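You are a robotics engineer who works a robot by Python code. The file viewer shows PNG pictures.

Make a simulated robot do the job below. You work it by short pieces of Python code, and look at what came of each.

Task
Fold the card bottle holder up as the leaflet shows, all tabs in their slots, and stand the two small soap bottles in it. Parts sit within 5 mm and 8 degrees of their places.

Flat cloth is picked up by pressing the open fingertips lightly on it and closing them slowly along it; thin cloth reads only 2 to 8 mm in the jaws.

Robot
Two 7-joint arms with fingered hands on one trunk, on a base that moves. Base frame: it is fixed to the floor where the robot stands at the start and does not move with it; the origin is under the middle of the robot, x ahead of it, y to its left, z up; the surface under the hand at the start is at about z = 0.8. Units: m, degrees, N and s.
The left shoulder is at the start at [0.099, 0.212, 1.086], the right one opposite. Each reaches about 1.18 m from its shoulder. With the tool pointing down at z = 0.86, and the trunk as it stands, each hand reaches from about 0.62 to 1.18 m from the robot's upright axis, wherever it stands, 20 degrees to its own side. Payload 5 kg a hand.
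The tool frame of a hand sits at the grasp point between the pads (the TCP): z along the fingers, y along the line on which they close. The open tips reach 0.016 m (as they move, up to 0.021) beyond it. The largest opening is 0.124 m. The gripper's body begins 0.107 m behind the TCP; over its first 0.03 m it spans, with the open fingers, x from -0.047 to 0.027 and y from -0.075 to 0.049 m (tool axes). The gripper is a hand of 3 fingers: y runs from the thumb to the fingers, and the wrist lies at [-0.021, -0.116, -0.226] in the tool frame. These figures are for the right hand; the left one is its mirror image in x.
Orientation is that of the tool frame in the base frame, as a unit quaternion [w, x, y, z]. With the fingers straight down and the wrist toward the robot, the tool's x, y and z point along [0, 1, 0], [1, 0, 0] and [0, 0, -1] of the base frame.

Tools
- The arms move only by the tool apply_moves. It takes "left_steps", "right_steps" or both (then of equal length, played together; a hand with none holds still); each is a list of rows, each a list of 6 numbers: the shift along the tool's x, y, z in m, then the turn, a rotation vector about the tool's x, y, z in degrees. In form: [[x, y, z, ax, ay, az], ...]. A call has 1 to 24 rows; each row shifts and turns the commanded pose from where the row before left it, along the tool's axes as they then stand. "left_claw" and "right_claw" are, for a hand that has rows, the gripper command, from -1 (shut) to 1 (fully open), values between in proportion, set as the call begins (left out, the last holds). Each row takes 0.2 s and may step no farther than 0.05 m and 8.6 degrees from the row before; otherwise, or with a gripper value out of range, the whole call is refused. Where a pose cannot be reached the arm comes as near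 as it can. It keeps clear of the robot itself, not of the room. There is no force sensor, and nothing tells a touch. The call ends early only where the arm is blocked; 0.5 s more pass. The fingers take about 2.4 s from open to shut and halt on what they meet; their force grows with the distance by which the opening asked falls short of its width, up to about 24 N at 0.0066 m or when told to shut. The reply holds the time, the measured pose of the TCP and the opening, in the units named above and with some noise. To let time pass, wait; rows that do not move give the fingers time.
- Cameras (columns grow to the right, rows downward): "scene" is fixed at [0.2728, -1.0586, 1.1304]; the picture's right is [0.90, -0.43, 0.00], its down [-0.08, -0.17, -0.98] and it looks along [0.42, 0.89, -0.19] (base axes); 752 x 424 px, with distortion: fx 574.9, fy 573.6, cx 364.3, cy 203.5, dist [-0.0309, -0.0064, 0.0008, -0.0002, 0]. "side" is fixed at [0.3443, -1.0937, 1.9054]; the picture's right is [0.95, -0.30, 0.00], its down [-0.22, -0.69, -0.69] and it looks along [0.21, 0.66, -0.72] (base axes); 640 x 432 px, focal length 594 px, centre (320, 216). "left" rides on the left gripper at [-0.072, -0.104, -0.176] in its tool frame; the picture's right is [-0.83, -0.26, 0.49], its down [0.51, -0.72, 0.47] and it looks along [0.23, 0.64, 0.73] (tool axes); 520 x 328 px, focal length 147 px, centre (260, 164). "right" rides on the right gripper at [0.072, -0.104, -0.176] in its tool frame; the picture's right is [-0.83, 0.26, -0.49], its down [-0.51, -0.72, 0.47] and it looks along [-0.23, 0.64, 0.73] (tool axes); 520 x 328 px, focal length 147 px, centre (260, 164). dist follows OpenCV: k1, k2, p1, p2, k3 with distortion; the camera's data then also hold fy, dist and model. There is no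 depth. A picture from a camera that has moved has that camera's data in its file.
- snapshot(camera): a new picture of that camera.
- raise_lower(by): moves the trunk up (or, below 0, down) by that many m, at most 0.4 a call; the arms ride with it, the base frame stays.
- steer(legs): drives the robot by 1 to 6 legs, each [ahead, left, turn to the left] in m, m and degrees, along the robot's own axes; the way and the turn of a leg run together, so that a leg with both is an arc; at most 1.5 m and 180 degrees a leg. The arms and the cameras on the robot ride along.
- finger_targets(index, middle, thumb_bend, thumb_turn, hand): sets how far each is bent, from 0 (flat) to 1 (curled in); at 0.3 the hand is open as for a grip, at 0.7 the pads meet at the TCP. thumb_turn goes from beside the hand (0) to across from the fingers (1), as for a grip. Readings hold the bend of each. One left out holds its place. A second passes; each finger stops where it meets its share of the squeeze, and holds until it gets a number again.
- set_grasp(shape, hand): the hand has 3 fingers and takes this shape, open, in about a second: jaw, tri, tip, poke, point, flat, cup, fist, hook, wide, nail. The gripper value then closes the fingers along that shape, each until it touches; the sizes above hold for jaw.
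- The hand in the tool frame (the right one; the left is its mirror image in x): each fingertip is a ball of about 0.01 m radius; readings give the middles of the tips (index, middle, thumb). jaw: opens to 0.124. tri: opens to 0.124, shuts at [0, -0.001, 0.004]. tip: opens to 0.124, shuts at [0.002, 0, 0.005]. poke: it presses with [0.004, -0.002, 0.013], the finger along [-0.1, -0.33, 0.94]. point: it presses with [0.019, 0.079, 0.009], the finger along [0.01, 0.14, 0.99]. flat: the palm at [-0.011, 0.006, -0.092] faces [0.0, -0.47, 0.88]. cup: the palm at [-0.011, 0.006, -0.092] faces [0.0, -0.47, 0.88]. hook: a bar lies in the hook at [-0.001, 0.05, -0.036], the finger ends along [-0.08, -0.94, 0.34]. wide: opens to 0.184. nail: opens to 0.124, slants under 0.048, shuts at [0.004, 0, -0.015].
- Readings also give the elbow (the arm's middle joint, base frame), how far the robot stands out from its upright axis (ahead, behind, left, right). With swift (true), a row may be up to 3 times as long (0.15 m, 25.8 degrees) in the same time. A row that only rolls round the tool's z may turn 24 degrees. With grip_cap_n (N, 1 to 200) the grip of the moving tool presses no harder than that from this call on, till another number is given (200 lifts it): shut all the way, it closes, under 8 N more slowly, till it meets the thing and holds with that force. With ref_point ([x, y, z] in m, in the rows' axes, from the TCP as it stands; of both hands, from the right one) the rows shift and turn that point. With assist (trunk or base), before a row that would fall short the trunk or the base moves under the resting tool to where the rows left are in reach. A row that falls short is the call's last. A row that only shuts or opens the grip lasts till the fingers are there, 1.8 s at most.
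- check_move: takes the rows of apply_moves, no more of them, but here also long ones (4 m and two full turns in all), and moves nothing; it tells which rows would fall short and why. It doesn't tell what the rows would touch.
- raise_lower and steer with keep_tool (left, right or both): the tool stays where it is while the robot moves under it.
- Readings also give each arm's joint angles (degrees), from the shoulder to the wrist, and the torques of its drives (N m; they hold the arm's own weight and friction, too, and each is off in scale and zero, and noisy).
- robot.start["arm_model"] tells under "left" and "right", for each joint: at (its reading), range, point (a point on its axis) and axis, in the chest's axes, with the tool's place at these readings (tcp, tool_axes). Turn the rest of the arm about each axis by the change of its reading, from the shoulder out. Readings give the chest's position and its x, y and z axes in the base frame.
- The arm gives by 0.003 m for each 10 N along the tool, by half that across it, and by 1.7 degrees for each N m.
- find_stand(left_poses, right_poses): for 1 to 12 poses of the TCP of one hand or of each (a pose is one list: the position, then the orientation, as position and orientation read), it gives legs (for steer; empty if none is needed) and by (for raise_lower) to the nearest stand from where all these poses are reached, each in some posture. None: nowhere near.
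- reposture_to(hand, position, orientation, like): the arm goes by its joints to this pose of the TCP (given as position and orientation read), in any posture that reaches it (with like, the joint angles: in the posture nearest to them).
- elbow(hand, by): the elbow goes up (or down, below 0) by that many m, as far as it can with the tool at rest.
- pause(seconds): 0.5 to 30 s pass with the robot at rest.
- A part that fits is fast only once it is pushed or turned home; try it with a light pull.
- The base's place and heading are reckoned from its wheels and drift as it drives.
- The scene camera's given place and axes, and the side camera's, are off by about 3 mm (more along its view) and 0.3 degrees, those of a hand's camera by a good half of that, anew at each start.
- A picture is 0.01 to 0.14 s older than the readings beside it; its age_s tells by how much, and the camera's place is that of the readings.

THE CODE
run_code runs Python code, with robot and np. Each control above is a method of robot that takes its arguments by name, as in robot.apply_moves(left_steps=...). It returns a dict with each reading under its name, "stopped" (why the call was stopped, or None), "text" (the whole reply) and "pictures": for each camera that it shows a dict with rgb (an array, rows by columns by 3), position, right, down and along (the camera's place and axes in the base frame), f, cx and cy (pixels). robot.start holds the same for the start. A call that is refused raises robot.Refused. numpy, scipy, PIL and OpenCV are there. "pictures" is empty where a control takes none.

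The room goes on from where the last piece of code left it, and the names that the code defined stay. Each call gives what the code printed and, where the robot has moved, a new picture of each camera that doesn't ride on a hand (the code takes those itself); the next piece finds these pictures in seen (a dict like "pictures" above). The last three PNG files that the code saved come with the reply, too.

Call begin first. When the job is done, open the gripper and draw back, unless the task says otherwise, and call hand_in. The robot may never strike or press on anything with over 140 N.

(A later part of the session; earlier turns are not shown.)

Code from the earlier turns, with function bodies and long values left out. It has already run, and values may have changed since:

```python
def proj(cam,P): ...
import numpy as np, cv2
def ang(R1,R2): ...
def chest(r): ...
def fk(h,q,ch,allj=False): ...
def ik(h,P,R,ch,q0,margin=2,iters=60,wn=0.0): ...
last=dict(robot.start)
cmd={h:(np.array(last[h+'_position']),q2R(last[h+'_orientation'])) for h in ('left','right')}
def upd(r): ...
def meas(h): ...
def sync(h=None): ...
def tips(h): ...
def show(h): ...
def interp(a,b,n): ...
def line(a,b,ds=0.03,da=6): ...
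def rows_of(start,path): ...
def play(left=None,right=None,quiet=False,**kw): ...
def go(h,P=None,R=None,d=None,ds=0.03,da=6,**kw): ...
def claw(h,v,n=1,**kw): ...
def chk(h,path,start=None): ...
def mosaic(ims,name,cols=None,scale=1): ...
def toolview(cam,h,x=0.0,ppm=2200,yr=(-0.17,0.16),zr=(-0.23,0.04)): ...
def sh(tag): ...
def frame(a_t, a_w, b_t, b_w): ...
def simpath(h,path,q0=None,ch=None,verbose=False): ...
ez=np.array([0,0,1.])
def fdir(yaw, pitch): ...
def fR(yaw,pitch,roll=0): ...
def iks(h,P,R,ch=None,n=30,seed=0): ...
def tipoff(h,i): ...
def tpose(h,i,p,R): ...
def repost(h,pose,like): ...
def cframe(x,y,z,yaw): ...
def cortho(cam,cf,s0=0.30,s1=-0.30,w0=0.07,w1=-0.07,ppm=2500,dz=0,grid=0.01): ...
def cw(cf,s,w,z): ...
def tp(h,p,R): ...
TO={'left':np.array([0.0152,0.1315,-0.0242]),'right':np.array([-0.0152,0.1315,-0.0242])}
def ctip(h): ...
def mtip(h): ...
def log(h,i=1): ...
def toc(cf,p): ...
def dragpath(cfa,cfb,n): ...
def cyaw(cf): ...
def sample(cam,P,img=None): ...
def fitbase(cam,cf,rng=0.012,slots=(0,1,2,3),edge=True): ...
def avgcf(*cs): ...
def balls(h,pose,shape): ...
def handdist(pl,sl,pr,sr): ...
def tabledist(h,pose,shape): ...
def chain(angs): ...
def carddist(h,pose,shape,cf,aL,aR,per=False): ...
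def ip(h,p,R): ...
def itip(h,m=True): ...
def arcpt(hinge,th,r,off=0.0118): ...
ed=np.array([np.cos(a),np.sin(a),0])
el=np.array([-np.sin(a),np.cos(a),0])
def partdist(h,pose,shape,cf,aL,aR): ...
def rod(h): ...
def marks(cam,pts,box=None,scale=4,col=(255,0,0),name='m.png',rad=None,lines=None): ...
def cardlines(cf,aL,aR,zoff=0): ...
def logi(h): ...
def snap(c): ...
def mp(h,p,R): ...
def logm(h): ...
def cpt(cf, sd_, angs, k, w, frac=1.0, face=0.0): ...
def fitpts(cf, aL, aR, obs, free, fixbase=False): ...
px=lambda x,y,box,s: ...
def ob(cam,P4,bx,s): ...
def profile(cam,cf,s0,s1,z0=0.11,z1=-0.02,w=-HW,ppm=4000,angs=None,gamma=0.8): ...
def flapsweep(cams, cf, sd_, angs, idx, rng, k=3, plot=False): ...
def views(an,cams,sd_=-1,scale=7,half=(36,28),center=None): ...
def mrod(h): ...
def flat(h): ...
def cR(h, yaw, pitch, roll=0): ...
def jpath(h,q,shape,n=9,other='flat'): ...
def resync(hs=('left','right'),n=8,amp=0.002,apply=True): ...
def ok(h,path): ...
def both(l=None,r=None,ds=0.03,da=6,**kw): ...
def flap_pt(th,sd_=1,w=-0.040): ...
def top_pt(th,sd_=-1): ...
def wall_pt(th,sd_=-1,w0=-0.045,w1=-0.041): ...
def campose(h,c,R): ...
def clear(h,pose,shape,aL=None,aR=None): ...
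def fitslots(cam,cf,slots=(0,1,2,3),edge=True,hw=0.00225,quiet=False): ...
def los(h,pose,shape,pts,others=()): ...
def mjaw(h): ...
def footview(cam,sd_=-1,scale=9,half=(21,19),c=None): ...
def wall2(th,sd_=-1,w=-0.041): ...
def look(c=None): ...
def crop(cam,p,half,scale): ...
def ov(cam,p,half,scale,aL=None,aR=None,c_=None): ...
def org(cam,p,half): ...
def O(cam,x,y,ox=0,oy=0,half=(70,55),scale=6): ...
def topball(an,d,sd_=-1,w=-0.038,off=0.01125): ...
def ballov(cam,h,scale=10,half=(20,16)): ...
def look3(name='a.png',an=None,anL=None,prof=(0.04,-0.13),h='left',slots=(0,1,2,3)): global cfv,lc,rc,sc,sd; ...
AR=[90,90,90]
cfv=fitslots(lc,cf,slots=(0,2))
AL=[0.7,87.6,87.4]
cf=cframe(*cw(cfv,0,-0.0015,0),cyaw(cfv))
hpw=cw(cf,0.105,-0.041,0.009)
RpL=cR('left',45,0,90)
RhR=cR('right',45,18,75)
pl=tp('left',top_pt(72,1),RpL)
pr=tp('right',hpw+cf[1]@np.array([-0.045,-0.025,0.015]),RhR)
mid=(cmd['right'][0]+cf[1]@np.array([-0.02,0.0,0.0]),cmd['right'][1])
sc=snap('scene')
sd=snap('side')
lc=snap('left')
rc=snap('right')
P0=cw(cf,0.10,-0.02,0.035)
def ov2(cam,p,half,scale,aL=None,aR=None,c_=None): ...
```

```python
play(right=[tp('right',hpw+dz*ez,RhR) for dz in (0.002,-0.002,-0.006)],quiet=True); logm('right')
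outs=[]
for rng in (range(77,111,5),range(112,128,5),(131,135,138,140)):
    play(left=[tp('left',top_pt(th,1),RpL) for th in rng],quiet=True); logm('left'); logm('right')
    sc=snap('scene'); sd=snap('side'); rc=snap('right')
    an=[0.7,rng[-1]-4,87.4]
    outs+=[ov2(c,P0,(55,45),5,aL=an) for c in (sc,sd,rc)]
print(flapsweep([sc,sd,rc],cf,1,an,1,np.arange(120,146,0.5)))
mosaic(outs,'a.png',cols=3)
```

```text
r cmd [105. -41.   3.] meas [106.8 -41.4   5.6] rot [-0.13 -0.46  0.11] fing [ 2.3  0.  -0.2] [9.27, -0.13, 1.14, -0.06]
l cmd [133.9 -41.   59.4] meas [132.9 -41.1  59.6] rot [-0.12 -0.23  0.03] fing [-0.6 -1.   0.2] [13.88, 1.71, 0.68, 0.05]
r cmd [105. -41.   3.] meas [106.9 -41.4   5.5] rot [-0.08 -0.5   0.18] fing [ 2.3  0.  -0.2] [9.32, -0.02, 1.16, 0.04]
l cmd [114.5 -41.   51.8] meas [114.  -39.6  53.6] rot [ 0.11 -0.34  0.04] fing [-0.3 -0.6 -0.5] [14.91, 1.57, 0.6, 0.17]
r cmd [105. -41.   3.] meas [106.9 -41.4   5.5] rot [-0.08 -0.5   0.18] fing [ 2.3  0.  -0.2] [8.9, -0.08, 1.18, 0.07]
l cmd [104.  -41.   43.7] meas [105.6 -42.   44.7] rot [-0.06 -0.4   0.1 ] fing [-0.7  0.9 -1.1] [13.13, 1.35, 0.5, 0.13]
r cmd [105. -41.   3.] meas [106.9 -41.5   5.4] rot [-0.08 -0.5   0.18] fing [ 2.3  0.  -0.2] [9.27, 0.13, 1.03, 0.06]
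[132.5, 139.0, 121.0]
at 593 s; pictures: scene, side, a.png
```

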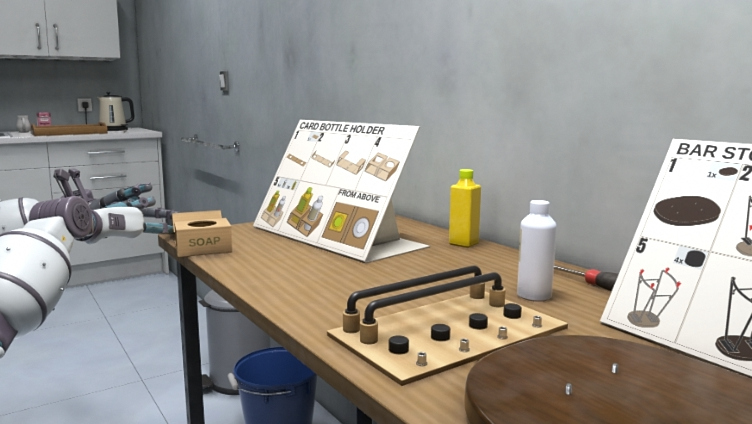

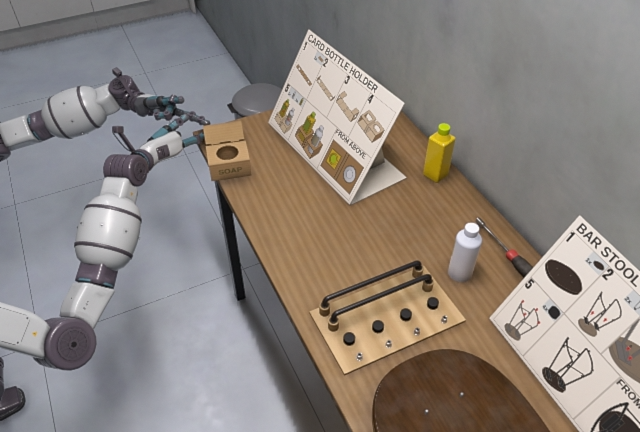

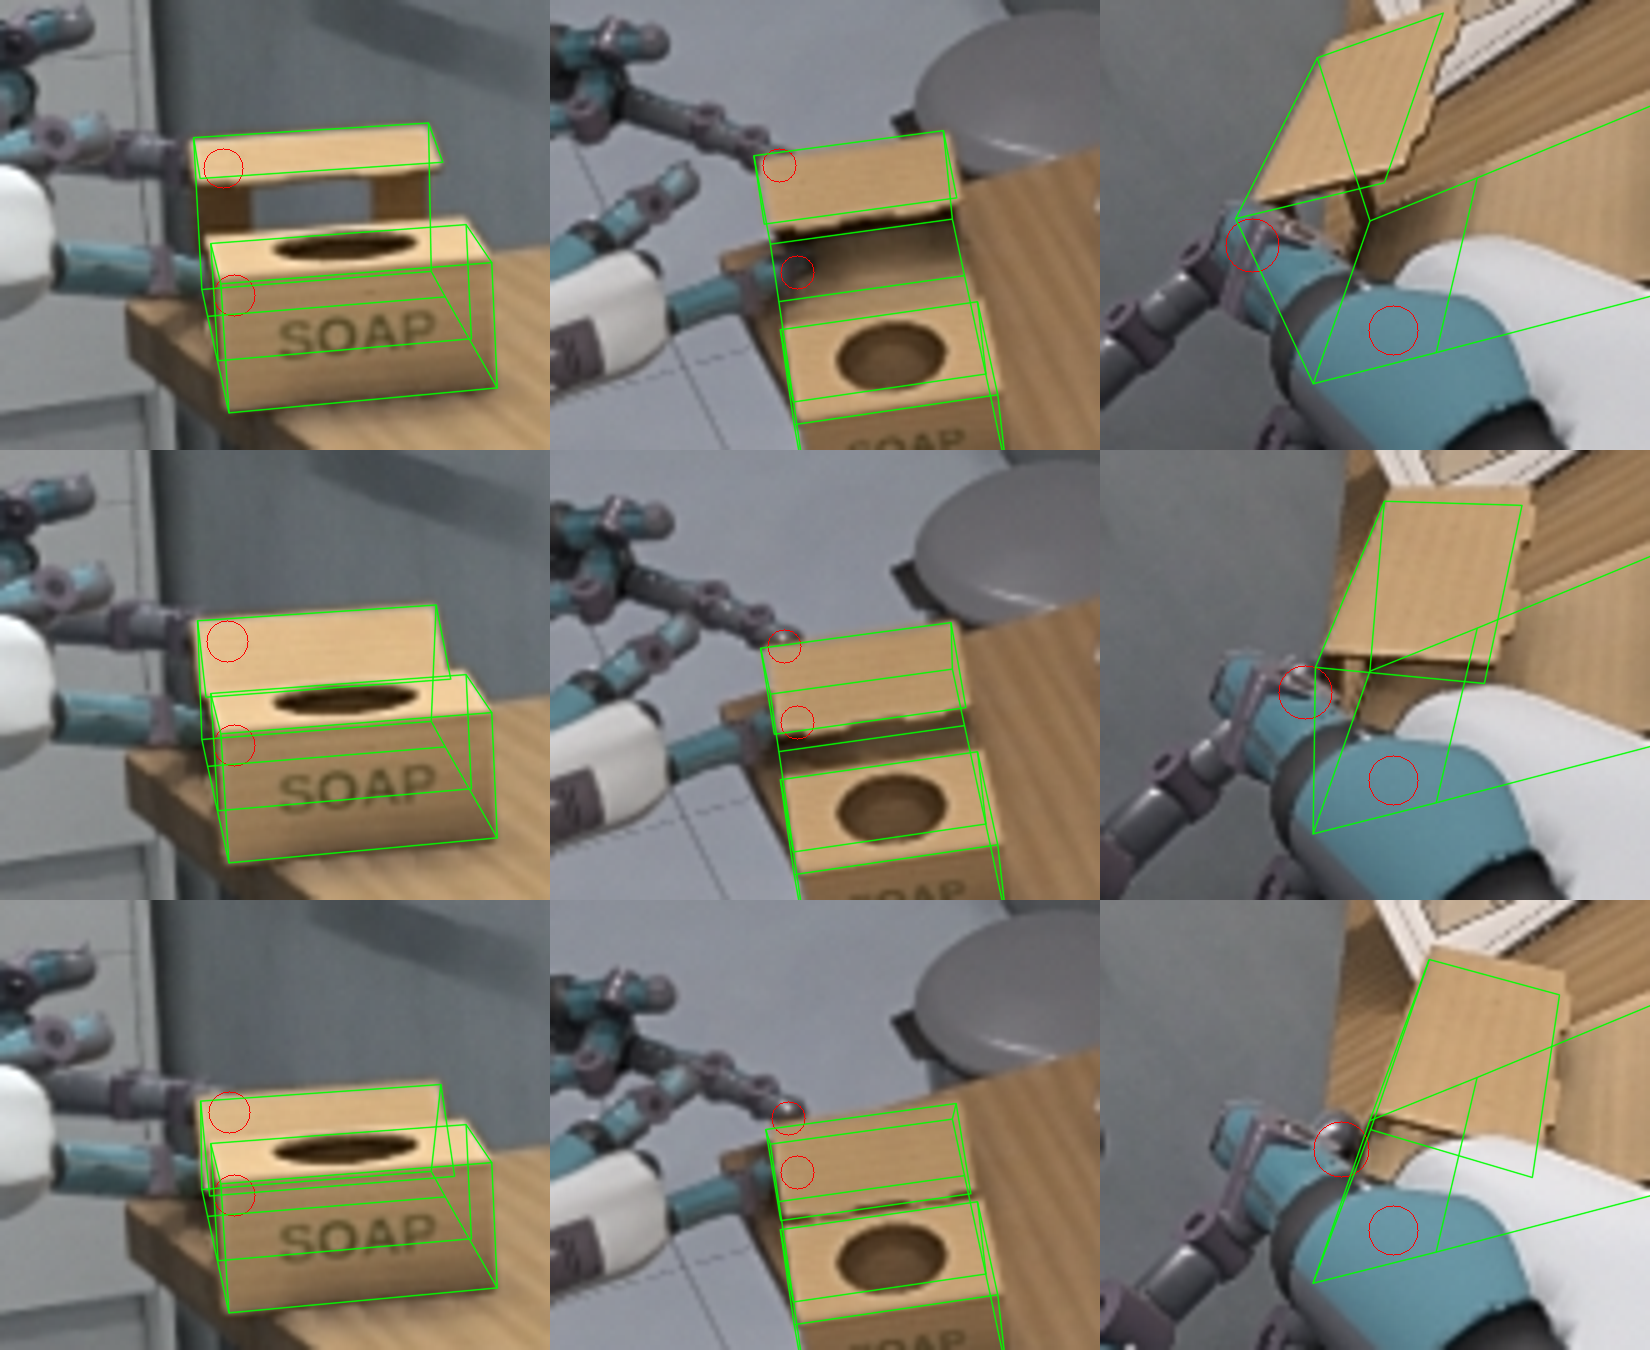

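```python
rc_prev=rc
play(left=[tp('left',top_pt(th,1),RpL) for th in range(134,70,-6)],quiet=True); logm('left')
sc=snap('scene'); sd=snap('side'); rc=snap('right')
an=[0.7,94,87.4]
print(flapsweep([sc,sd,rc],cf,1,an,1,np.arange(84,104,0.5)))
mosaic([ov2(c,cw(cf,0.11,0,0.06),(35,35),8,aL=an) for c in (sc,sd,rc)]+[crop(c,cw(cf,0.11,0,0.06),(35,35),8) for c in (sc,sd,rc)],'a.png',cols=3)
```

```text
l cmd [169.  -41.   56.2] meas [168.4 -40.2  56.8] rot [-0.06 -0.29 -0.02] fing [-0.3  0.   0.5] [14.89, 1.71, 0.67, 0.04]
[94.5, 95.0, 96.0]
at 596 s; pictures: scene, side, a.png
```

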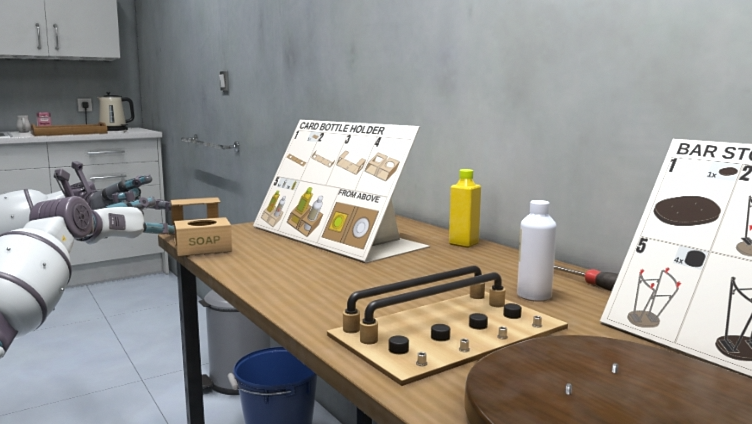

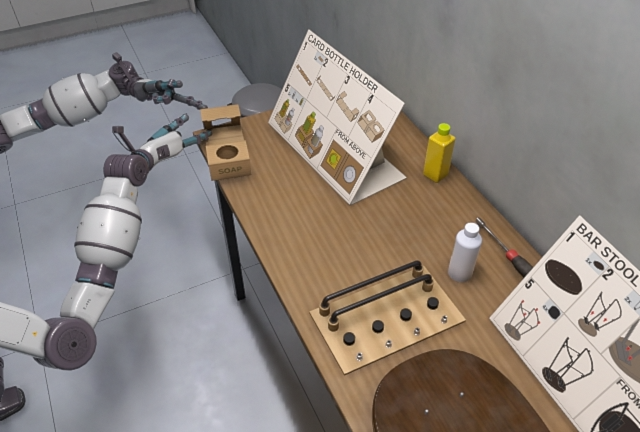

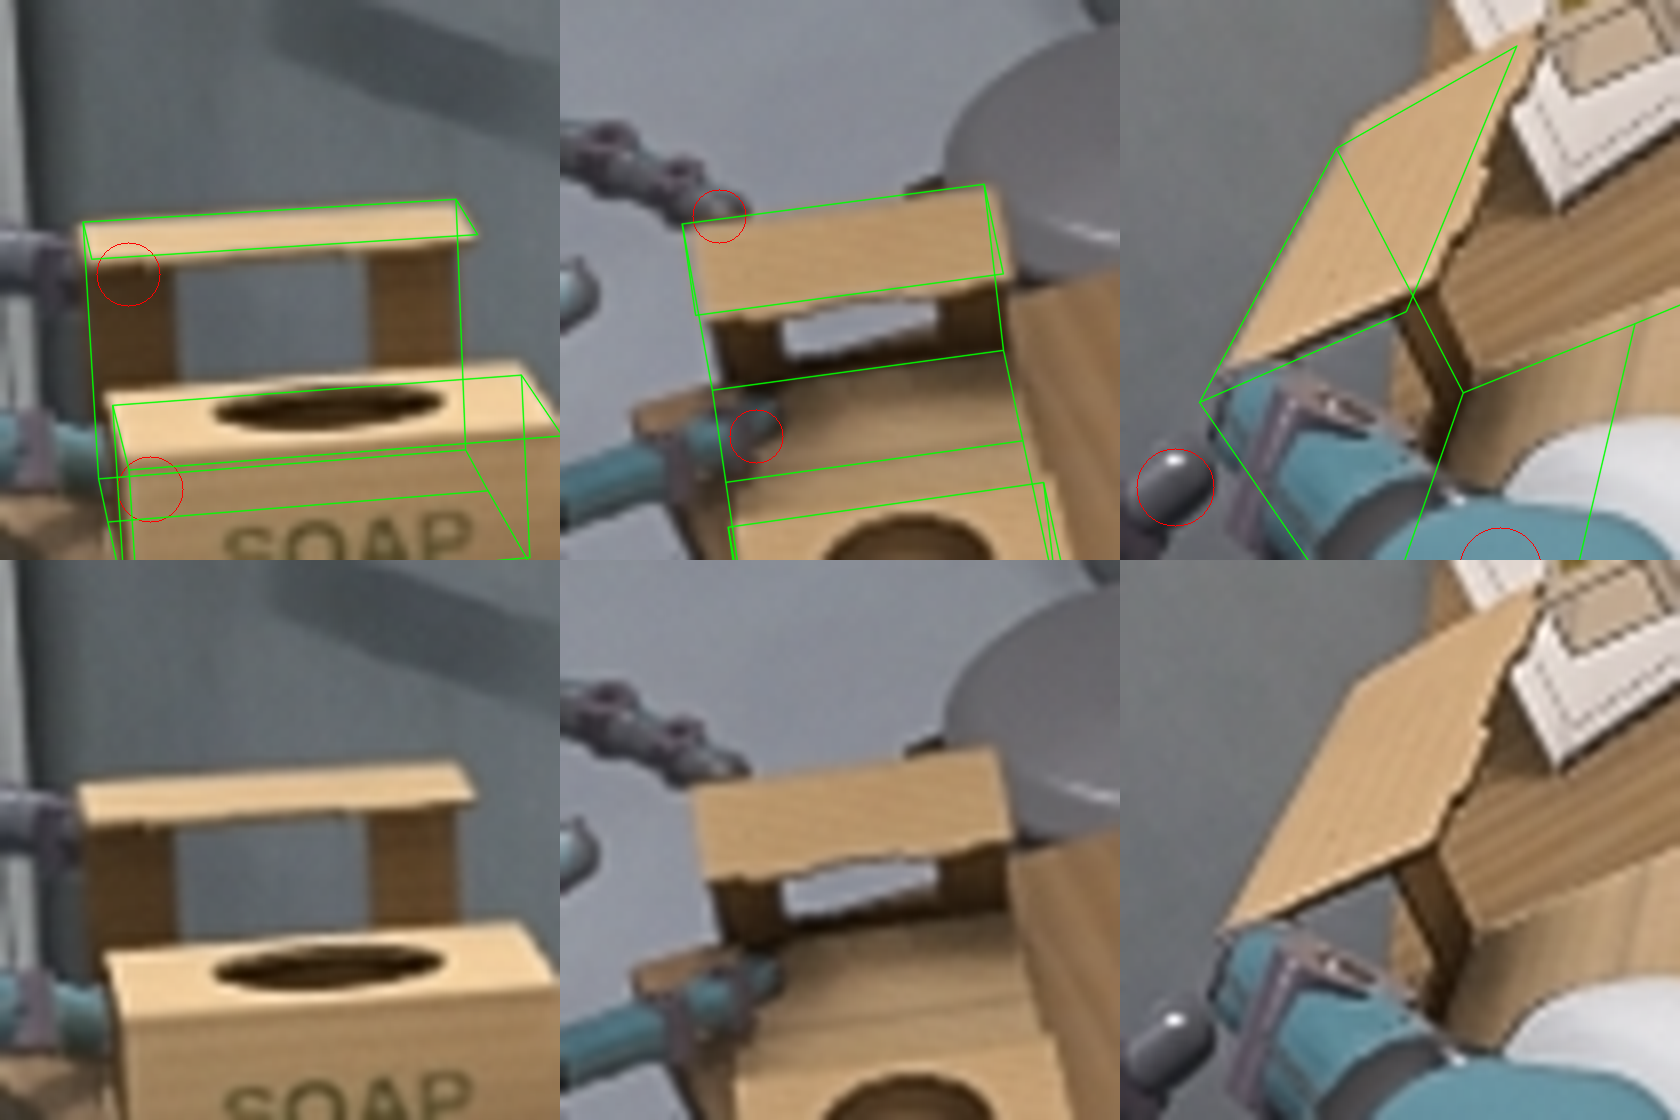

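```python
AL=[1.2,94.5,87.4]
play(right=[tp('right',hpw+dz*ez,RhR) for dz in (-0.002,0.003,0.008)],quiet=True)
pl=tp('left',cw(cf,0.225,-0.075,0.05),RpL)
both(l=pl,r=tp('right',hpw+cf[1]@np.array([-0.045,-0.025,0.012]),RhR),quiet=True)
Rs=cR('right',45,18,85)
w1=tp('right',cw(cf,0.0,-0.10,0.025),Rs); w2=tp('right',cw(cf,-0.125,-0.095,0.025),Rs); w3=tp('right',cw(cf,-0.115,0.0,0.024),Rs)
pa=interp(cmd['right'],w1,4)+interp(w1,w2,5)+interp(w2,w3,4)
print([clear('right',p,'mrod') for p in pa])
ok('right',pa); play(right=pa,quiet=True); logm('right')
sc=snap('scene'); sd=snap('side'); rc=snap('right'); lc=snap('left')
P0=cw(cf,0.0,-0.0,0.035)
mosaic([ov2(c,P0,(70,55),6) for c in (sc,sd,lc,rc)],'b.png',cols=2)
```

```text
[((30.7, 'L0', 'middle'), (22.8, 'middle')), ((34.1, 'L0', 'middle'), (29.0, 'middle')), ((37.7, 'L0', 'middle'), (35.7, 'middle')), ((35.3, 'R3', 'middle'), (42.9, 'middle')), ((37.1, 'R3', 'middle'), (46.8, 'middle')), ((39.7, 'R0', 'middle'), (50.8, 'middle')), ((33.3, 'R1', 'middle'), (54.8, 'middle')), ((32.6, 'R1', 'middle'), (58.9, 'middle')), ((44.0, 'R1', 'middle'), (63.0, 'middle')), ((27.4, 'R1', 'middle'), (41.7, 'middle')), ((21.0, 'R1', 'middle'), (23.8, 'middle')), ((18.5, 'R1', 'middle'), (16.7, 'middle')), ((16.0, 'R1', 'middle'), (16.5, 'middle'))]
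r cmd [-115.   -0.   24.] meas [-112.5   -0.9   25.9] rot [-0.09  0.36  0.16] fing [0.2 0.4 0.5] [9.22, 0.11, 1.77, -0.16]
at 600 s; pictures: scene, side, b.png
```

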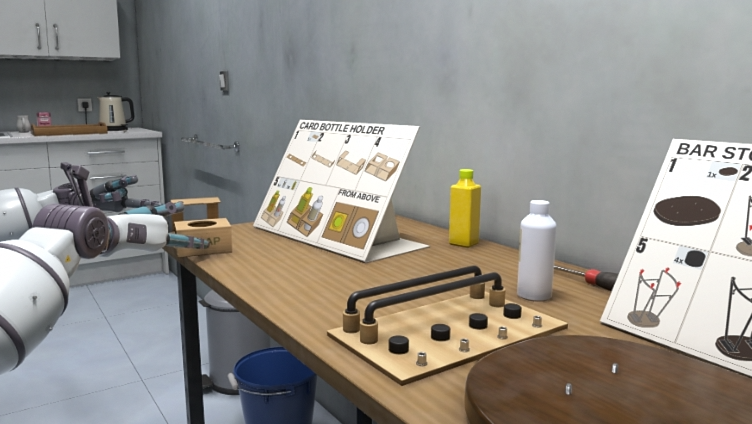

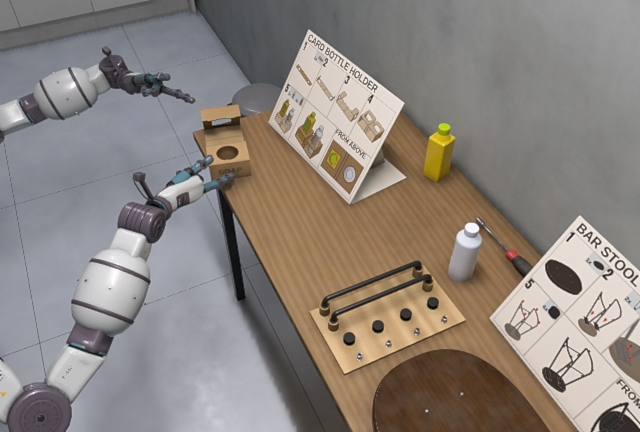

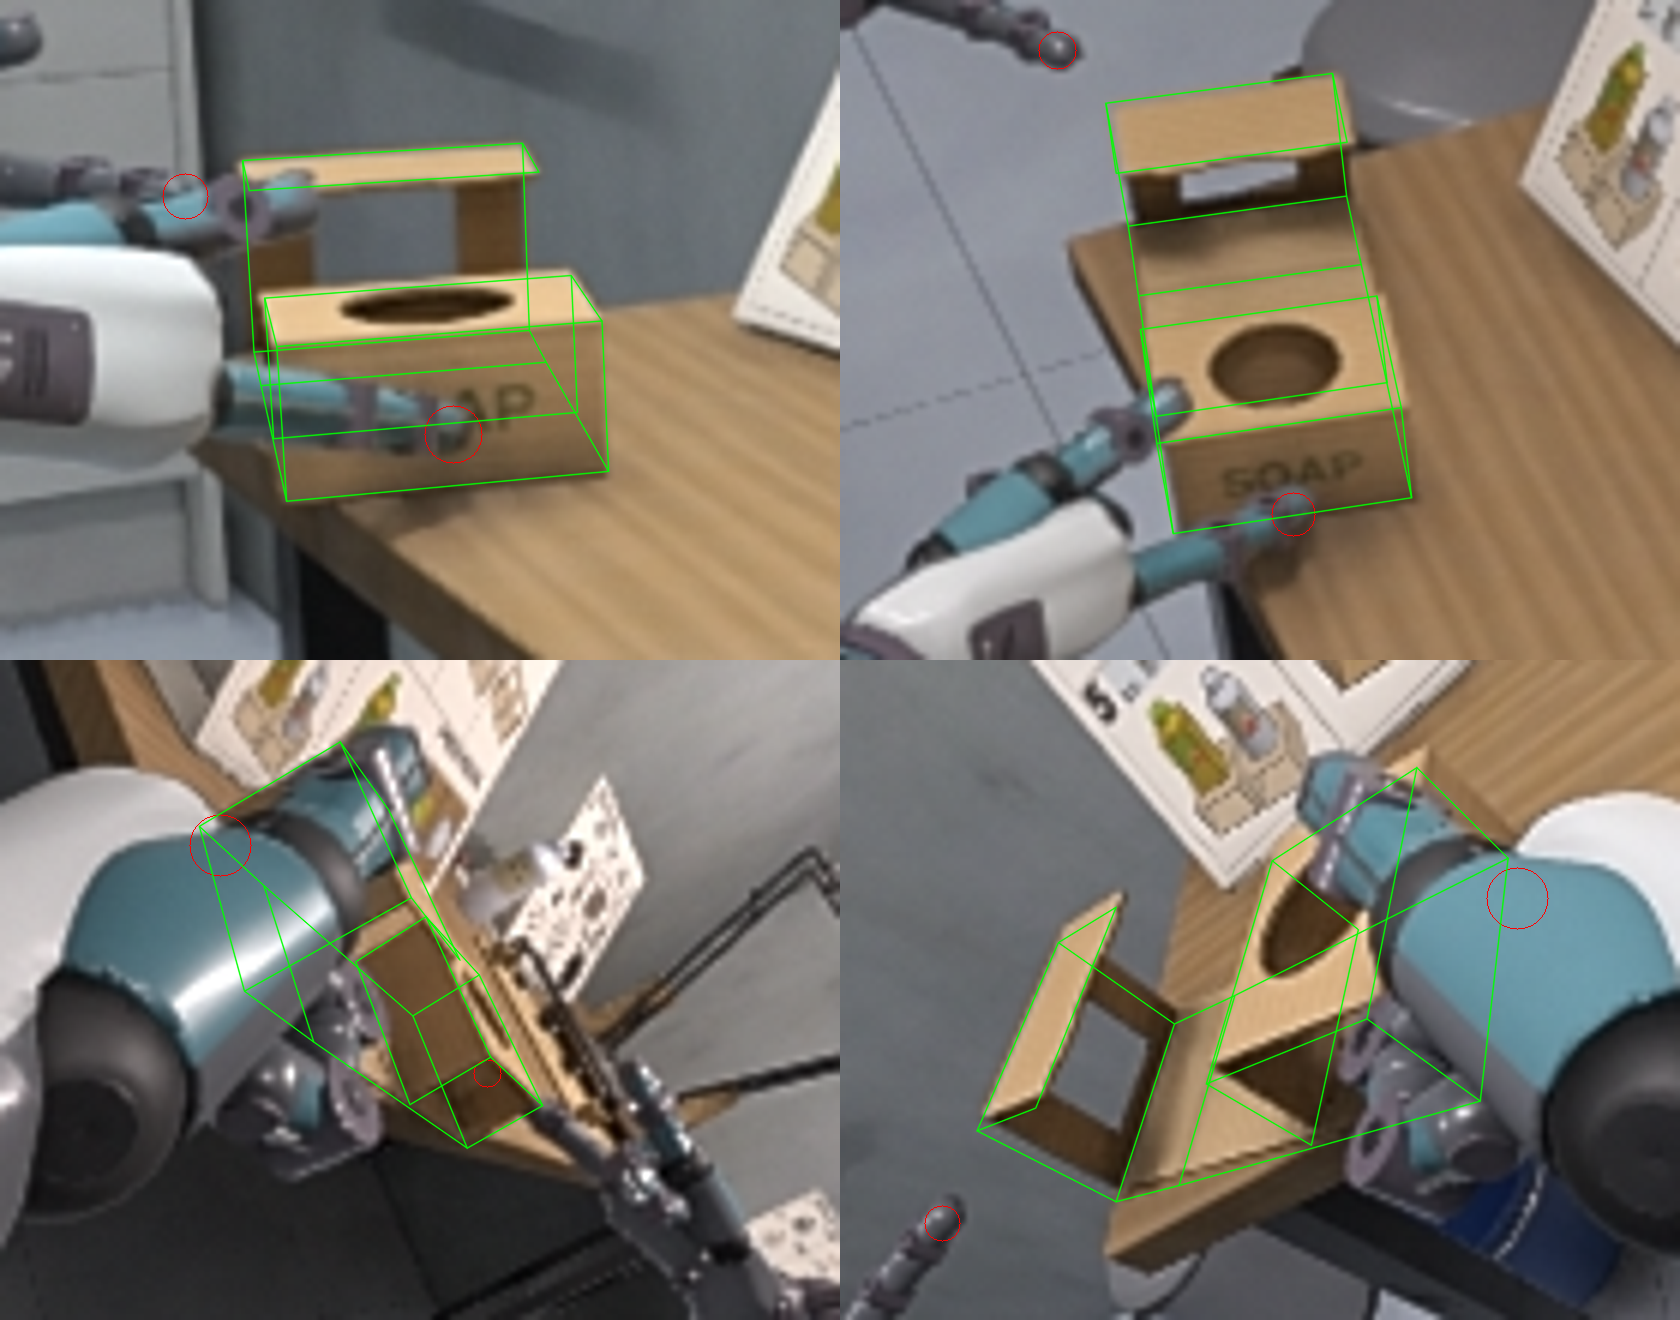

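```python
pts=[(-0.107,0.0),(-0.100,0.0)]+[(-0.100+0.040*t,0.022*t) for t in np.linspace(0.125,1,8)]
play(right=[tp('right',cw(cf,s,w,0.024),Rs) for s,w in pts],quiet=True); logm('right')
play(right=[tp('right',cw(cf,-0.070,0.018,0.024),Rs),tp('right',cw(cf,-0.080,0.005,0.026),Rs)],quiet=True)
sc=snap('scene'); sd=snap('side'); rc=snap('right'); lc=snap('left')
cg=cframe(*cw(cf,0.040,0.008,0),cyaw(cf)+8)
P0=cw(cg,0.0,-0.0,0.035)
mosaic([ov2(c,P0,(70,55),6,c_=cg) for c in (sc,sd,lc,rc)],'b.png',cols=2)
```

```text
r cmd [-60.  22.  24.] meas [-59.9  21.1  24.9] rot [-0.11  0.33 -0.07] fing [0.2 0.4 0.5] [9.45, -0.11, 1.9, -0.13]
at 604 s; pictures: scene, side, b.png
```

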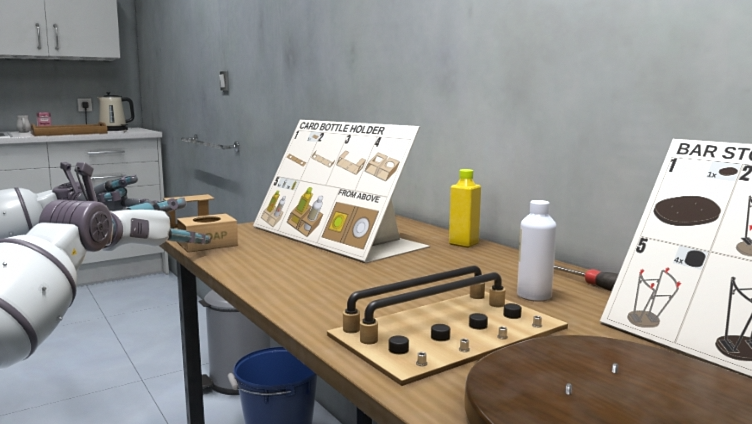

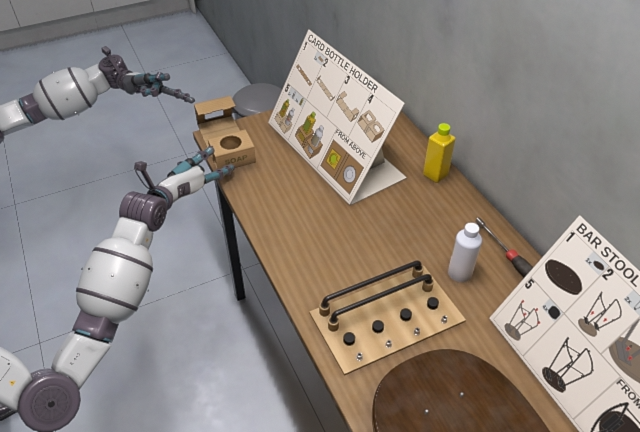

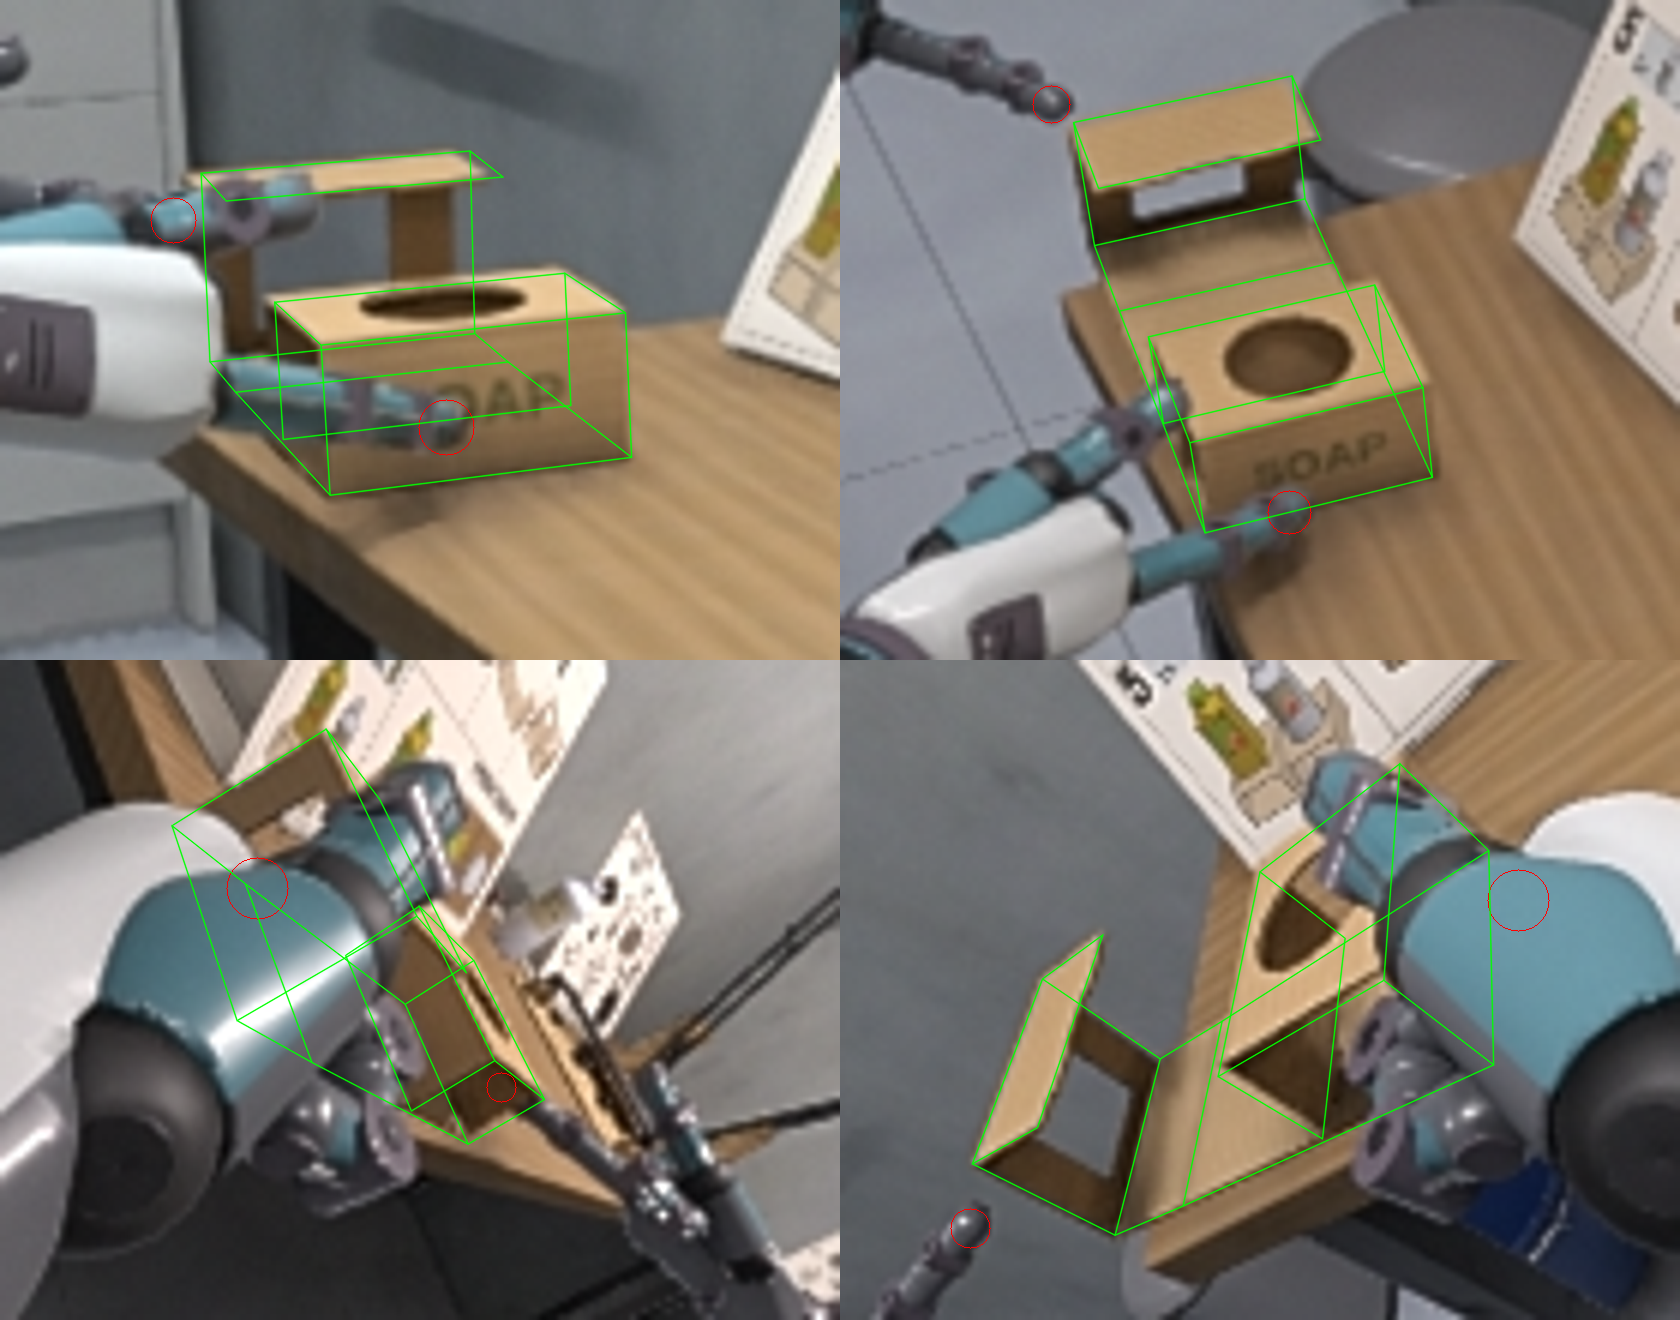

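```python
cf=cframe(*cw(cg,0.001,0,0),cyaw(cg)+0.8)
print(np.round(cf[0],4),cyaw(cf), 'table corner in card',np.round(toc(cf,[0.4075,0.358,0.8])*1000,1))
tg=[cw(cf,0.007,-0.0545,0.002),cw(cf,0.007,-0.03,0.0),cw(cf,0.007,-0.0545,0.02)]
fin=[90,90,90]
res=[]
for sh in (0.048,0.058):
 for yr in (10,20,30,40,50):
  for (pr_,rr) in ((18,90),(18,75),(22,60),(25,45),(25,30)):
    R_=cR('right',yr,pr_,rr); pr=tp('right',cw(cf,sh,-0.040,0.009),R_)
    cd=min(min(x[1][0] for x in partdist('right',pr,'mrod',cf,an,AR) if x[0]!='middle') for an in ([60,94.5,87.4],[75,94.5,87.4],fin))
    td=min(x[1][1] for x in partdist('right',pr,'mrod',cf,fin,AR) if x[0]!='middle')
    pl=tp('left',wall_pt(92,1),cR('left',35,0,90))
    res.append((los('right',pr,'mrod',tg,[('left',pl,'mrod')]),sh,yr,pr_,rr,cd,td,handdist(pl,'mrod',pr,'mrod')[0]))
for r in sorted(res,reverse=True)[:16]: print(r)
pr=tp('right',cw(cf,0.05,-0.040,0.009),cR('right',40,18,75))
for yl in (15,25,35,45):
  for rl in (60,75,90,105):
    pl=tp('left',wall_pt(88,1),cR('left',yl,0,rl))
    print(yl,rl,los('left',pl,'mrod',tg,[('right',pr,'mrod')]),handdist(pl,'mrod',pr,'mrod')[0],end=' | ')
  print()
```

```text
[0.492 0.252 0.803] 4.050065209531267 table corner in card [111.7 -76.8  -3. ]
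(-1.3, 0.058, 10, 18, 90, 26.6, 64.2, -20.6)
(-3.3, 0.058, 20, 18, 90, 25.1, 67.7, -4.3)
(-5.0, 0.058, 10, 18, 75, 31.6, 57.8, -10.9)
(-5.8, 0.058, 30, 18, 90, 22.6, 69.8, 16.7)
(-6.6, 0.048, 10, 18, 90, 24.5, 64.6, -14.3)
(-6.8, 0.058, 20, 18, 75, 32.4, 62.5, -2.0)
(-8.8, 0.048, 20, 18, 90, 23.5, 68.2, 5.5)
(-9.0, 0.058, 40, 18, 90, 19.8, 70.1, 26.6)
(-9.2, 0.058, 30, 18, 75, 32.2, 65.3, 18.4)
(-9.7, 0.058, 10, 22, 60, 32.5, 54.9, -2.0)
(-10.2, 0.048, 10, 18, 75, 29.6, 58.3, -9.6)
(-11.4, 0.048, 30, 18, 90, 22.4, 70.3, 26.6)
(-11.5, 0.058, 20, 22, 60, 35.6, 60.1, 6.4)
(-11.9, 0.048, 20, 18, 75, 30.9, 63.1, 6.9)
(-12.3, 0.058, 40, 18, 75, 30.7, 59.8, 26.6)
(-12.9, 0.058, 50, 18, 90, 17.6, 49.8, 26.6)
15 60 -11.5 8.4 | 15 75 -9.8 2.2 | 15 90 -10.2 5.9 | 15 105 -8.4 20.7 | 
25 60 -8.4 25.1 | 25 75 -7.4 24.3 | 25 90 -10.5 28.1 | 25 105 -10.1 35.3 | 
35 60 -7.2 35.3 | 35 75 -6.5 35.3 | 35 90 -11.3 35.3 | 35 105 -12.4 35.3 | 
45 60 -7.4 35.3 | 45 75 -6.7 35.3 | 45 90 -10.8 35.3 | 45 105 -15.0 35.3 |
at 604 s; pictures: none, as the robot has not moved
```

```python
def wall3(th,sd_=1):
    r=0.048-0.00010*max(th,0); o=arcpt(chain([0,0,0])[0],th,r,0.0105)
    return cw(cf,sd_*o[0],np.interp(th,[25,55],[-0.044,-0.041]),o[1])
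RhR=cR('right',42,18,75); hpb=cw(cf,0.050,-0.040,0.009); RpL=cR('left',35,0,90)
w1=tp('right',cw(cf,-0.135,-0.095,0.030),Rs); w2=tp('right',cw(cf,0.02,-0.095,0.025),RhR); w3=tp('right',hpb+0.008*ez,RhR)
pa=interp(cmd['right'],w1,4)+interp(w1,w2,6)+interp(w2,w3,4)
print([clear('right',p,'mrod')[0][0] for p in pa],[clear('right',p,'mrod')[1][0] for p in pa])
l1=tp('left',cw(cf,0.185,-0.06,-0.020),RpL); l2=tp('left',wall3(-9)+cf[1]@np.array([0,0.012,0]),RpL)
pb=interp(cmd['left'],l1,8)+interp(l1,l2,6)
print([clear('left',p,'mrod')[0][0] for p in pb]); print([round(toc(cf,p[0]+p[1]@TO['left'])[0]*1000) for p in pb])
ok('right',pa); ok('left',pb+[tp('left',wall3(th),RpL) for th in range(-9,100,12)])
for th in (-9,0,20,45,70,90,98):
    pl=tp('left',wall3(th),RpL); an=[max(th-3,1),94.5,87.4]
    print(th,np.round(toc(cf,wall3(th))*1000,1),partdist('left',pl,'mrod',cf,an,AR)[:3],handdist(pl,'mrod',tp('right',hpb,RhR),'mrod'))
```

```text
[24.1, 28.2, 37.4, 51.2, 34.8, 29.5, 36.0, 36.2, 29.7, 37.1, 24.8, 14.2, 8.5, 6.5] [19.5, 20.5, 25.5, 37.7, 35.7, 33.8, 32.0, 30.2, 28.5, 26.8, 17.5, 13.5, 11.5, 9.5]
[43.8, 41.8, 39.8, 37.7, 35.7, 34.2, 34.3, 36.1, 29.8, 23.8, 18.3, 13.5, 9.6, 7.3]
[193, 192, 191, 190, 189, 188, 186, 185, 178, 172, 165, 158, 151, 145]
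-9 [132.8 -44.  -19.4] [('middle', (6.7, -27.0)), ('palmA', (93.6, 45.0)), ('th2', (47.1, 45.8))] (66.6, 'middle', 'middle')
0 [135. -44. -12.] [('middle', (-0.7, -19.7)), ('palmA', (93.6, 44.8)), ('th2', (48.3, 52.2))] (66.6, 'middle', 'middle')
20 [133.8 -44.    4.4] [('middle', (-3.9, -3.4)), ('palmA', (94.0, 44.9)), ('th2', (56.1, 67.2))] (63.0, 'middle', 'middle')
45 [125.2 -42.   21.8] [('middle', (-3.8, 14.0)), ('palmA', (94.6, 46.6)), ('th2', (64.1, 83.2))] (55.3, 'middle', 'middle')
70 [110.9 -41.   33.4] [('middle', (-3.7, 25.6)), ('palmA', (97.1, 51.0)), ('th2', (65.8, 94.3))] (44.6, 'middle', 'middle')
90 [ 97.5 -41.   37.5] [('middle', (-3.6, 29.7)), ('palmA', (99.3, 53.7)), ('th2', (67.8, 98.5))] (34.4, 'middle', 'middle')
98 [ 92.1 -41.   37.8] [('middle', (-3.5, 30.0)), ('palmA', (98.7, 54.2)), ('th2', (69.0, 98.9))] (30.0, 'middle', 'middle')
at 604 s; pictures: scene, side
```

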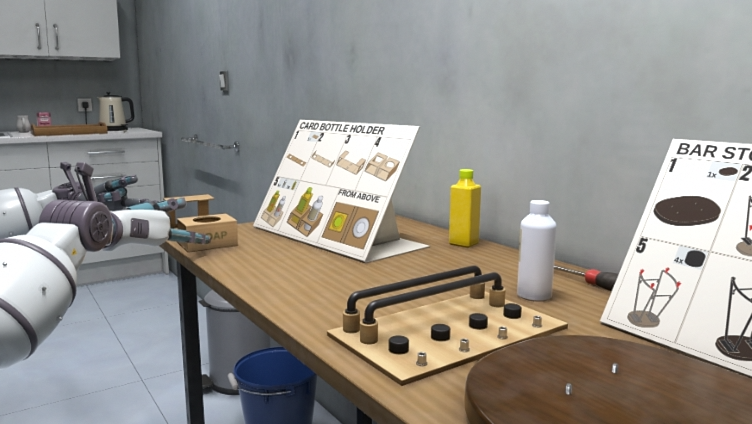

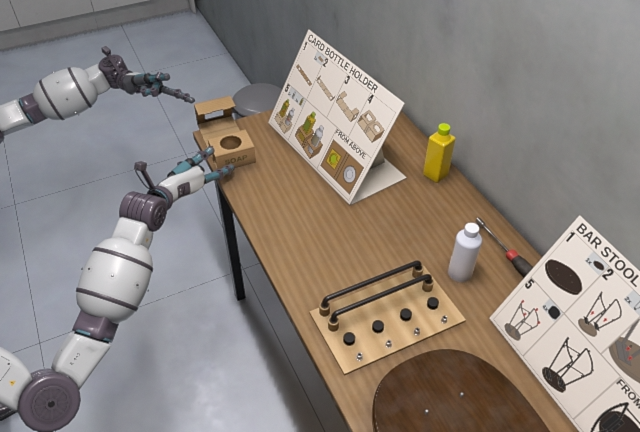

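```python
play(left=pb,right=pa,quiet=True)
resync(n=6)
both(l=l2,r=tp('right',hpb+0.006*ez,RhR),quiet=True)
logm('left'); logm('right')
sc=snap('scene'); sd=snap('side'); lc=snap('left'); rc=snap('right')
P0=cw(cf,0.07,-0.02,0.025)
edge=[np.array([[0.4075,0.358,0.8],np.array([0.4075,0.358,0.8])+0.2*ed]),np.array([[0.4075,0.358,0.8],np.array([0.4075,0.358,0.8])-0.2*el])]
def ov2(cam,p,half,scale,aL=None,aR=None,c_=None,extra=[]):
    c=proj(cam,p)[0].astype(int)
    return marks(cam,np.array([ctip('left'),ctip('right')]),(c[0]-half[0],c[1]-half[1],c[0]+half[0],c[1]+half[1]),scale,name=None,rad=0.01,lines=cardlines(c_ or cf,aL or AL,aR or AR)+extra)
mosaic([ov2(c,P0,(70,55),6,extra=edge) for c in (sc,sd,lc,rc)],'b.png',cols=2)
```

```text
left mean [-0.4   0.72 -1.54 -0.01  0.01  0.02] sd [0.9  0.46 0.79 0.05 0.05 0.19]
right mean [ 0.55  0.37  2.69 -0.08  0.23 -0.03] sd [0.39 0.77 0.72 0.06 0.09 0.16]
l cmd [144.8 -44.  -19.4] meas [144.9 -45.2 -17.1] rot [ 0.   -0.    0.28] fing [-0.3  0.   0.5] [14.94, 1.1, 0.81, 0.04]
r cmd [ 50. -40.  15.] meas [ 49.6 -40.1  13.9] rot [-0.05  0.1   0.12] fing [0.2 0.4 0.5] [10.02, -0.2, 1.81, -0.09]
at 611 s; pictures: scene, side, b.png
```

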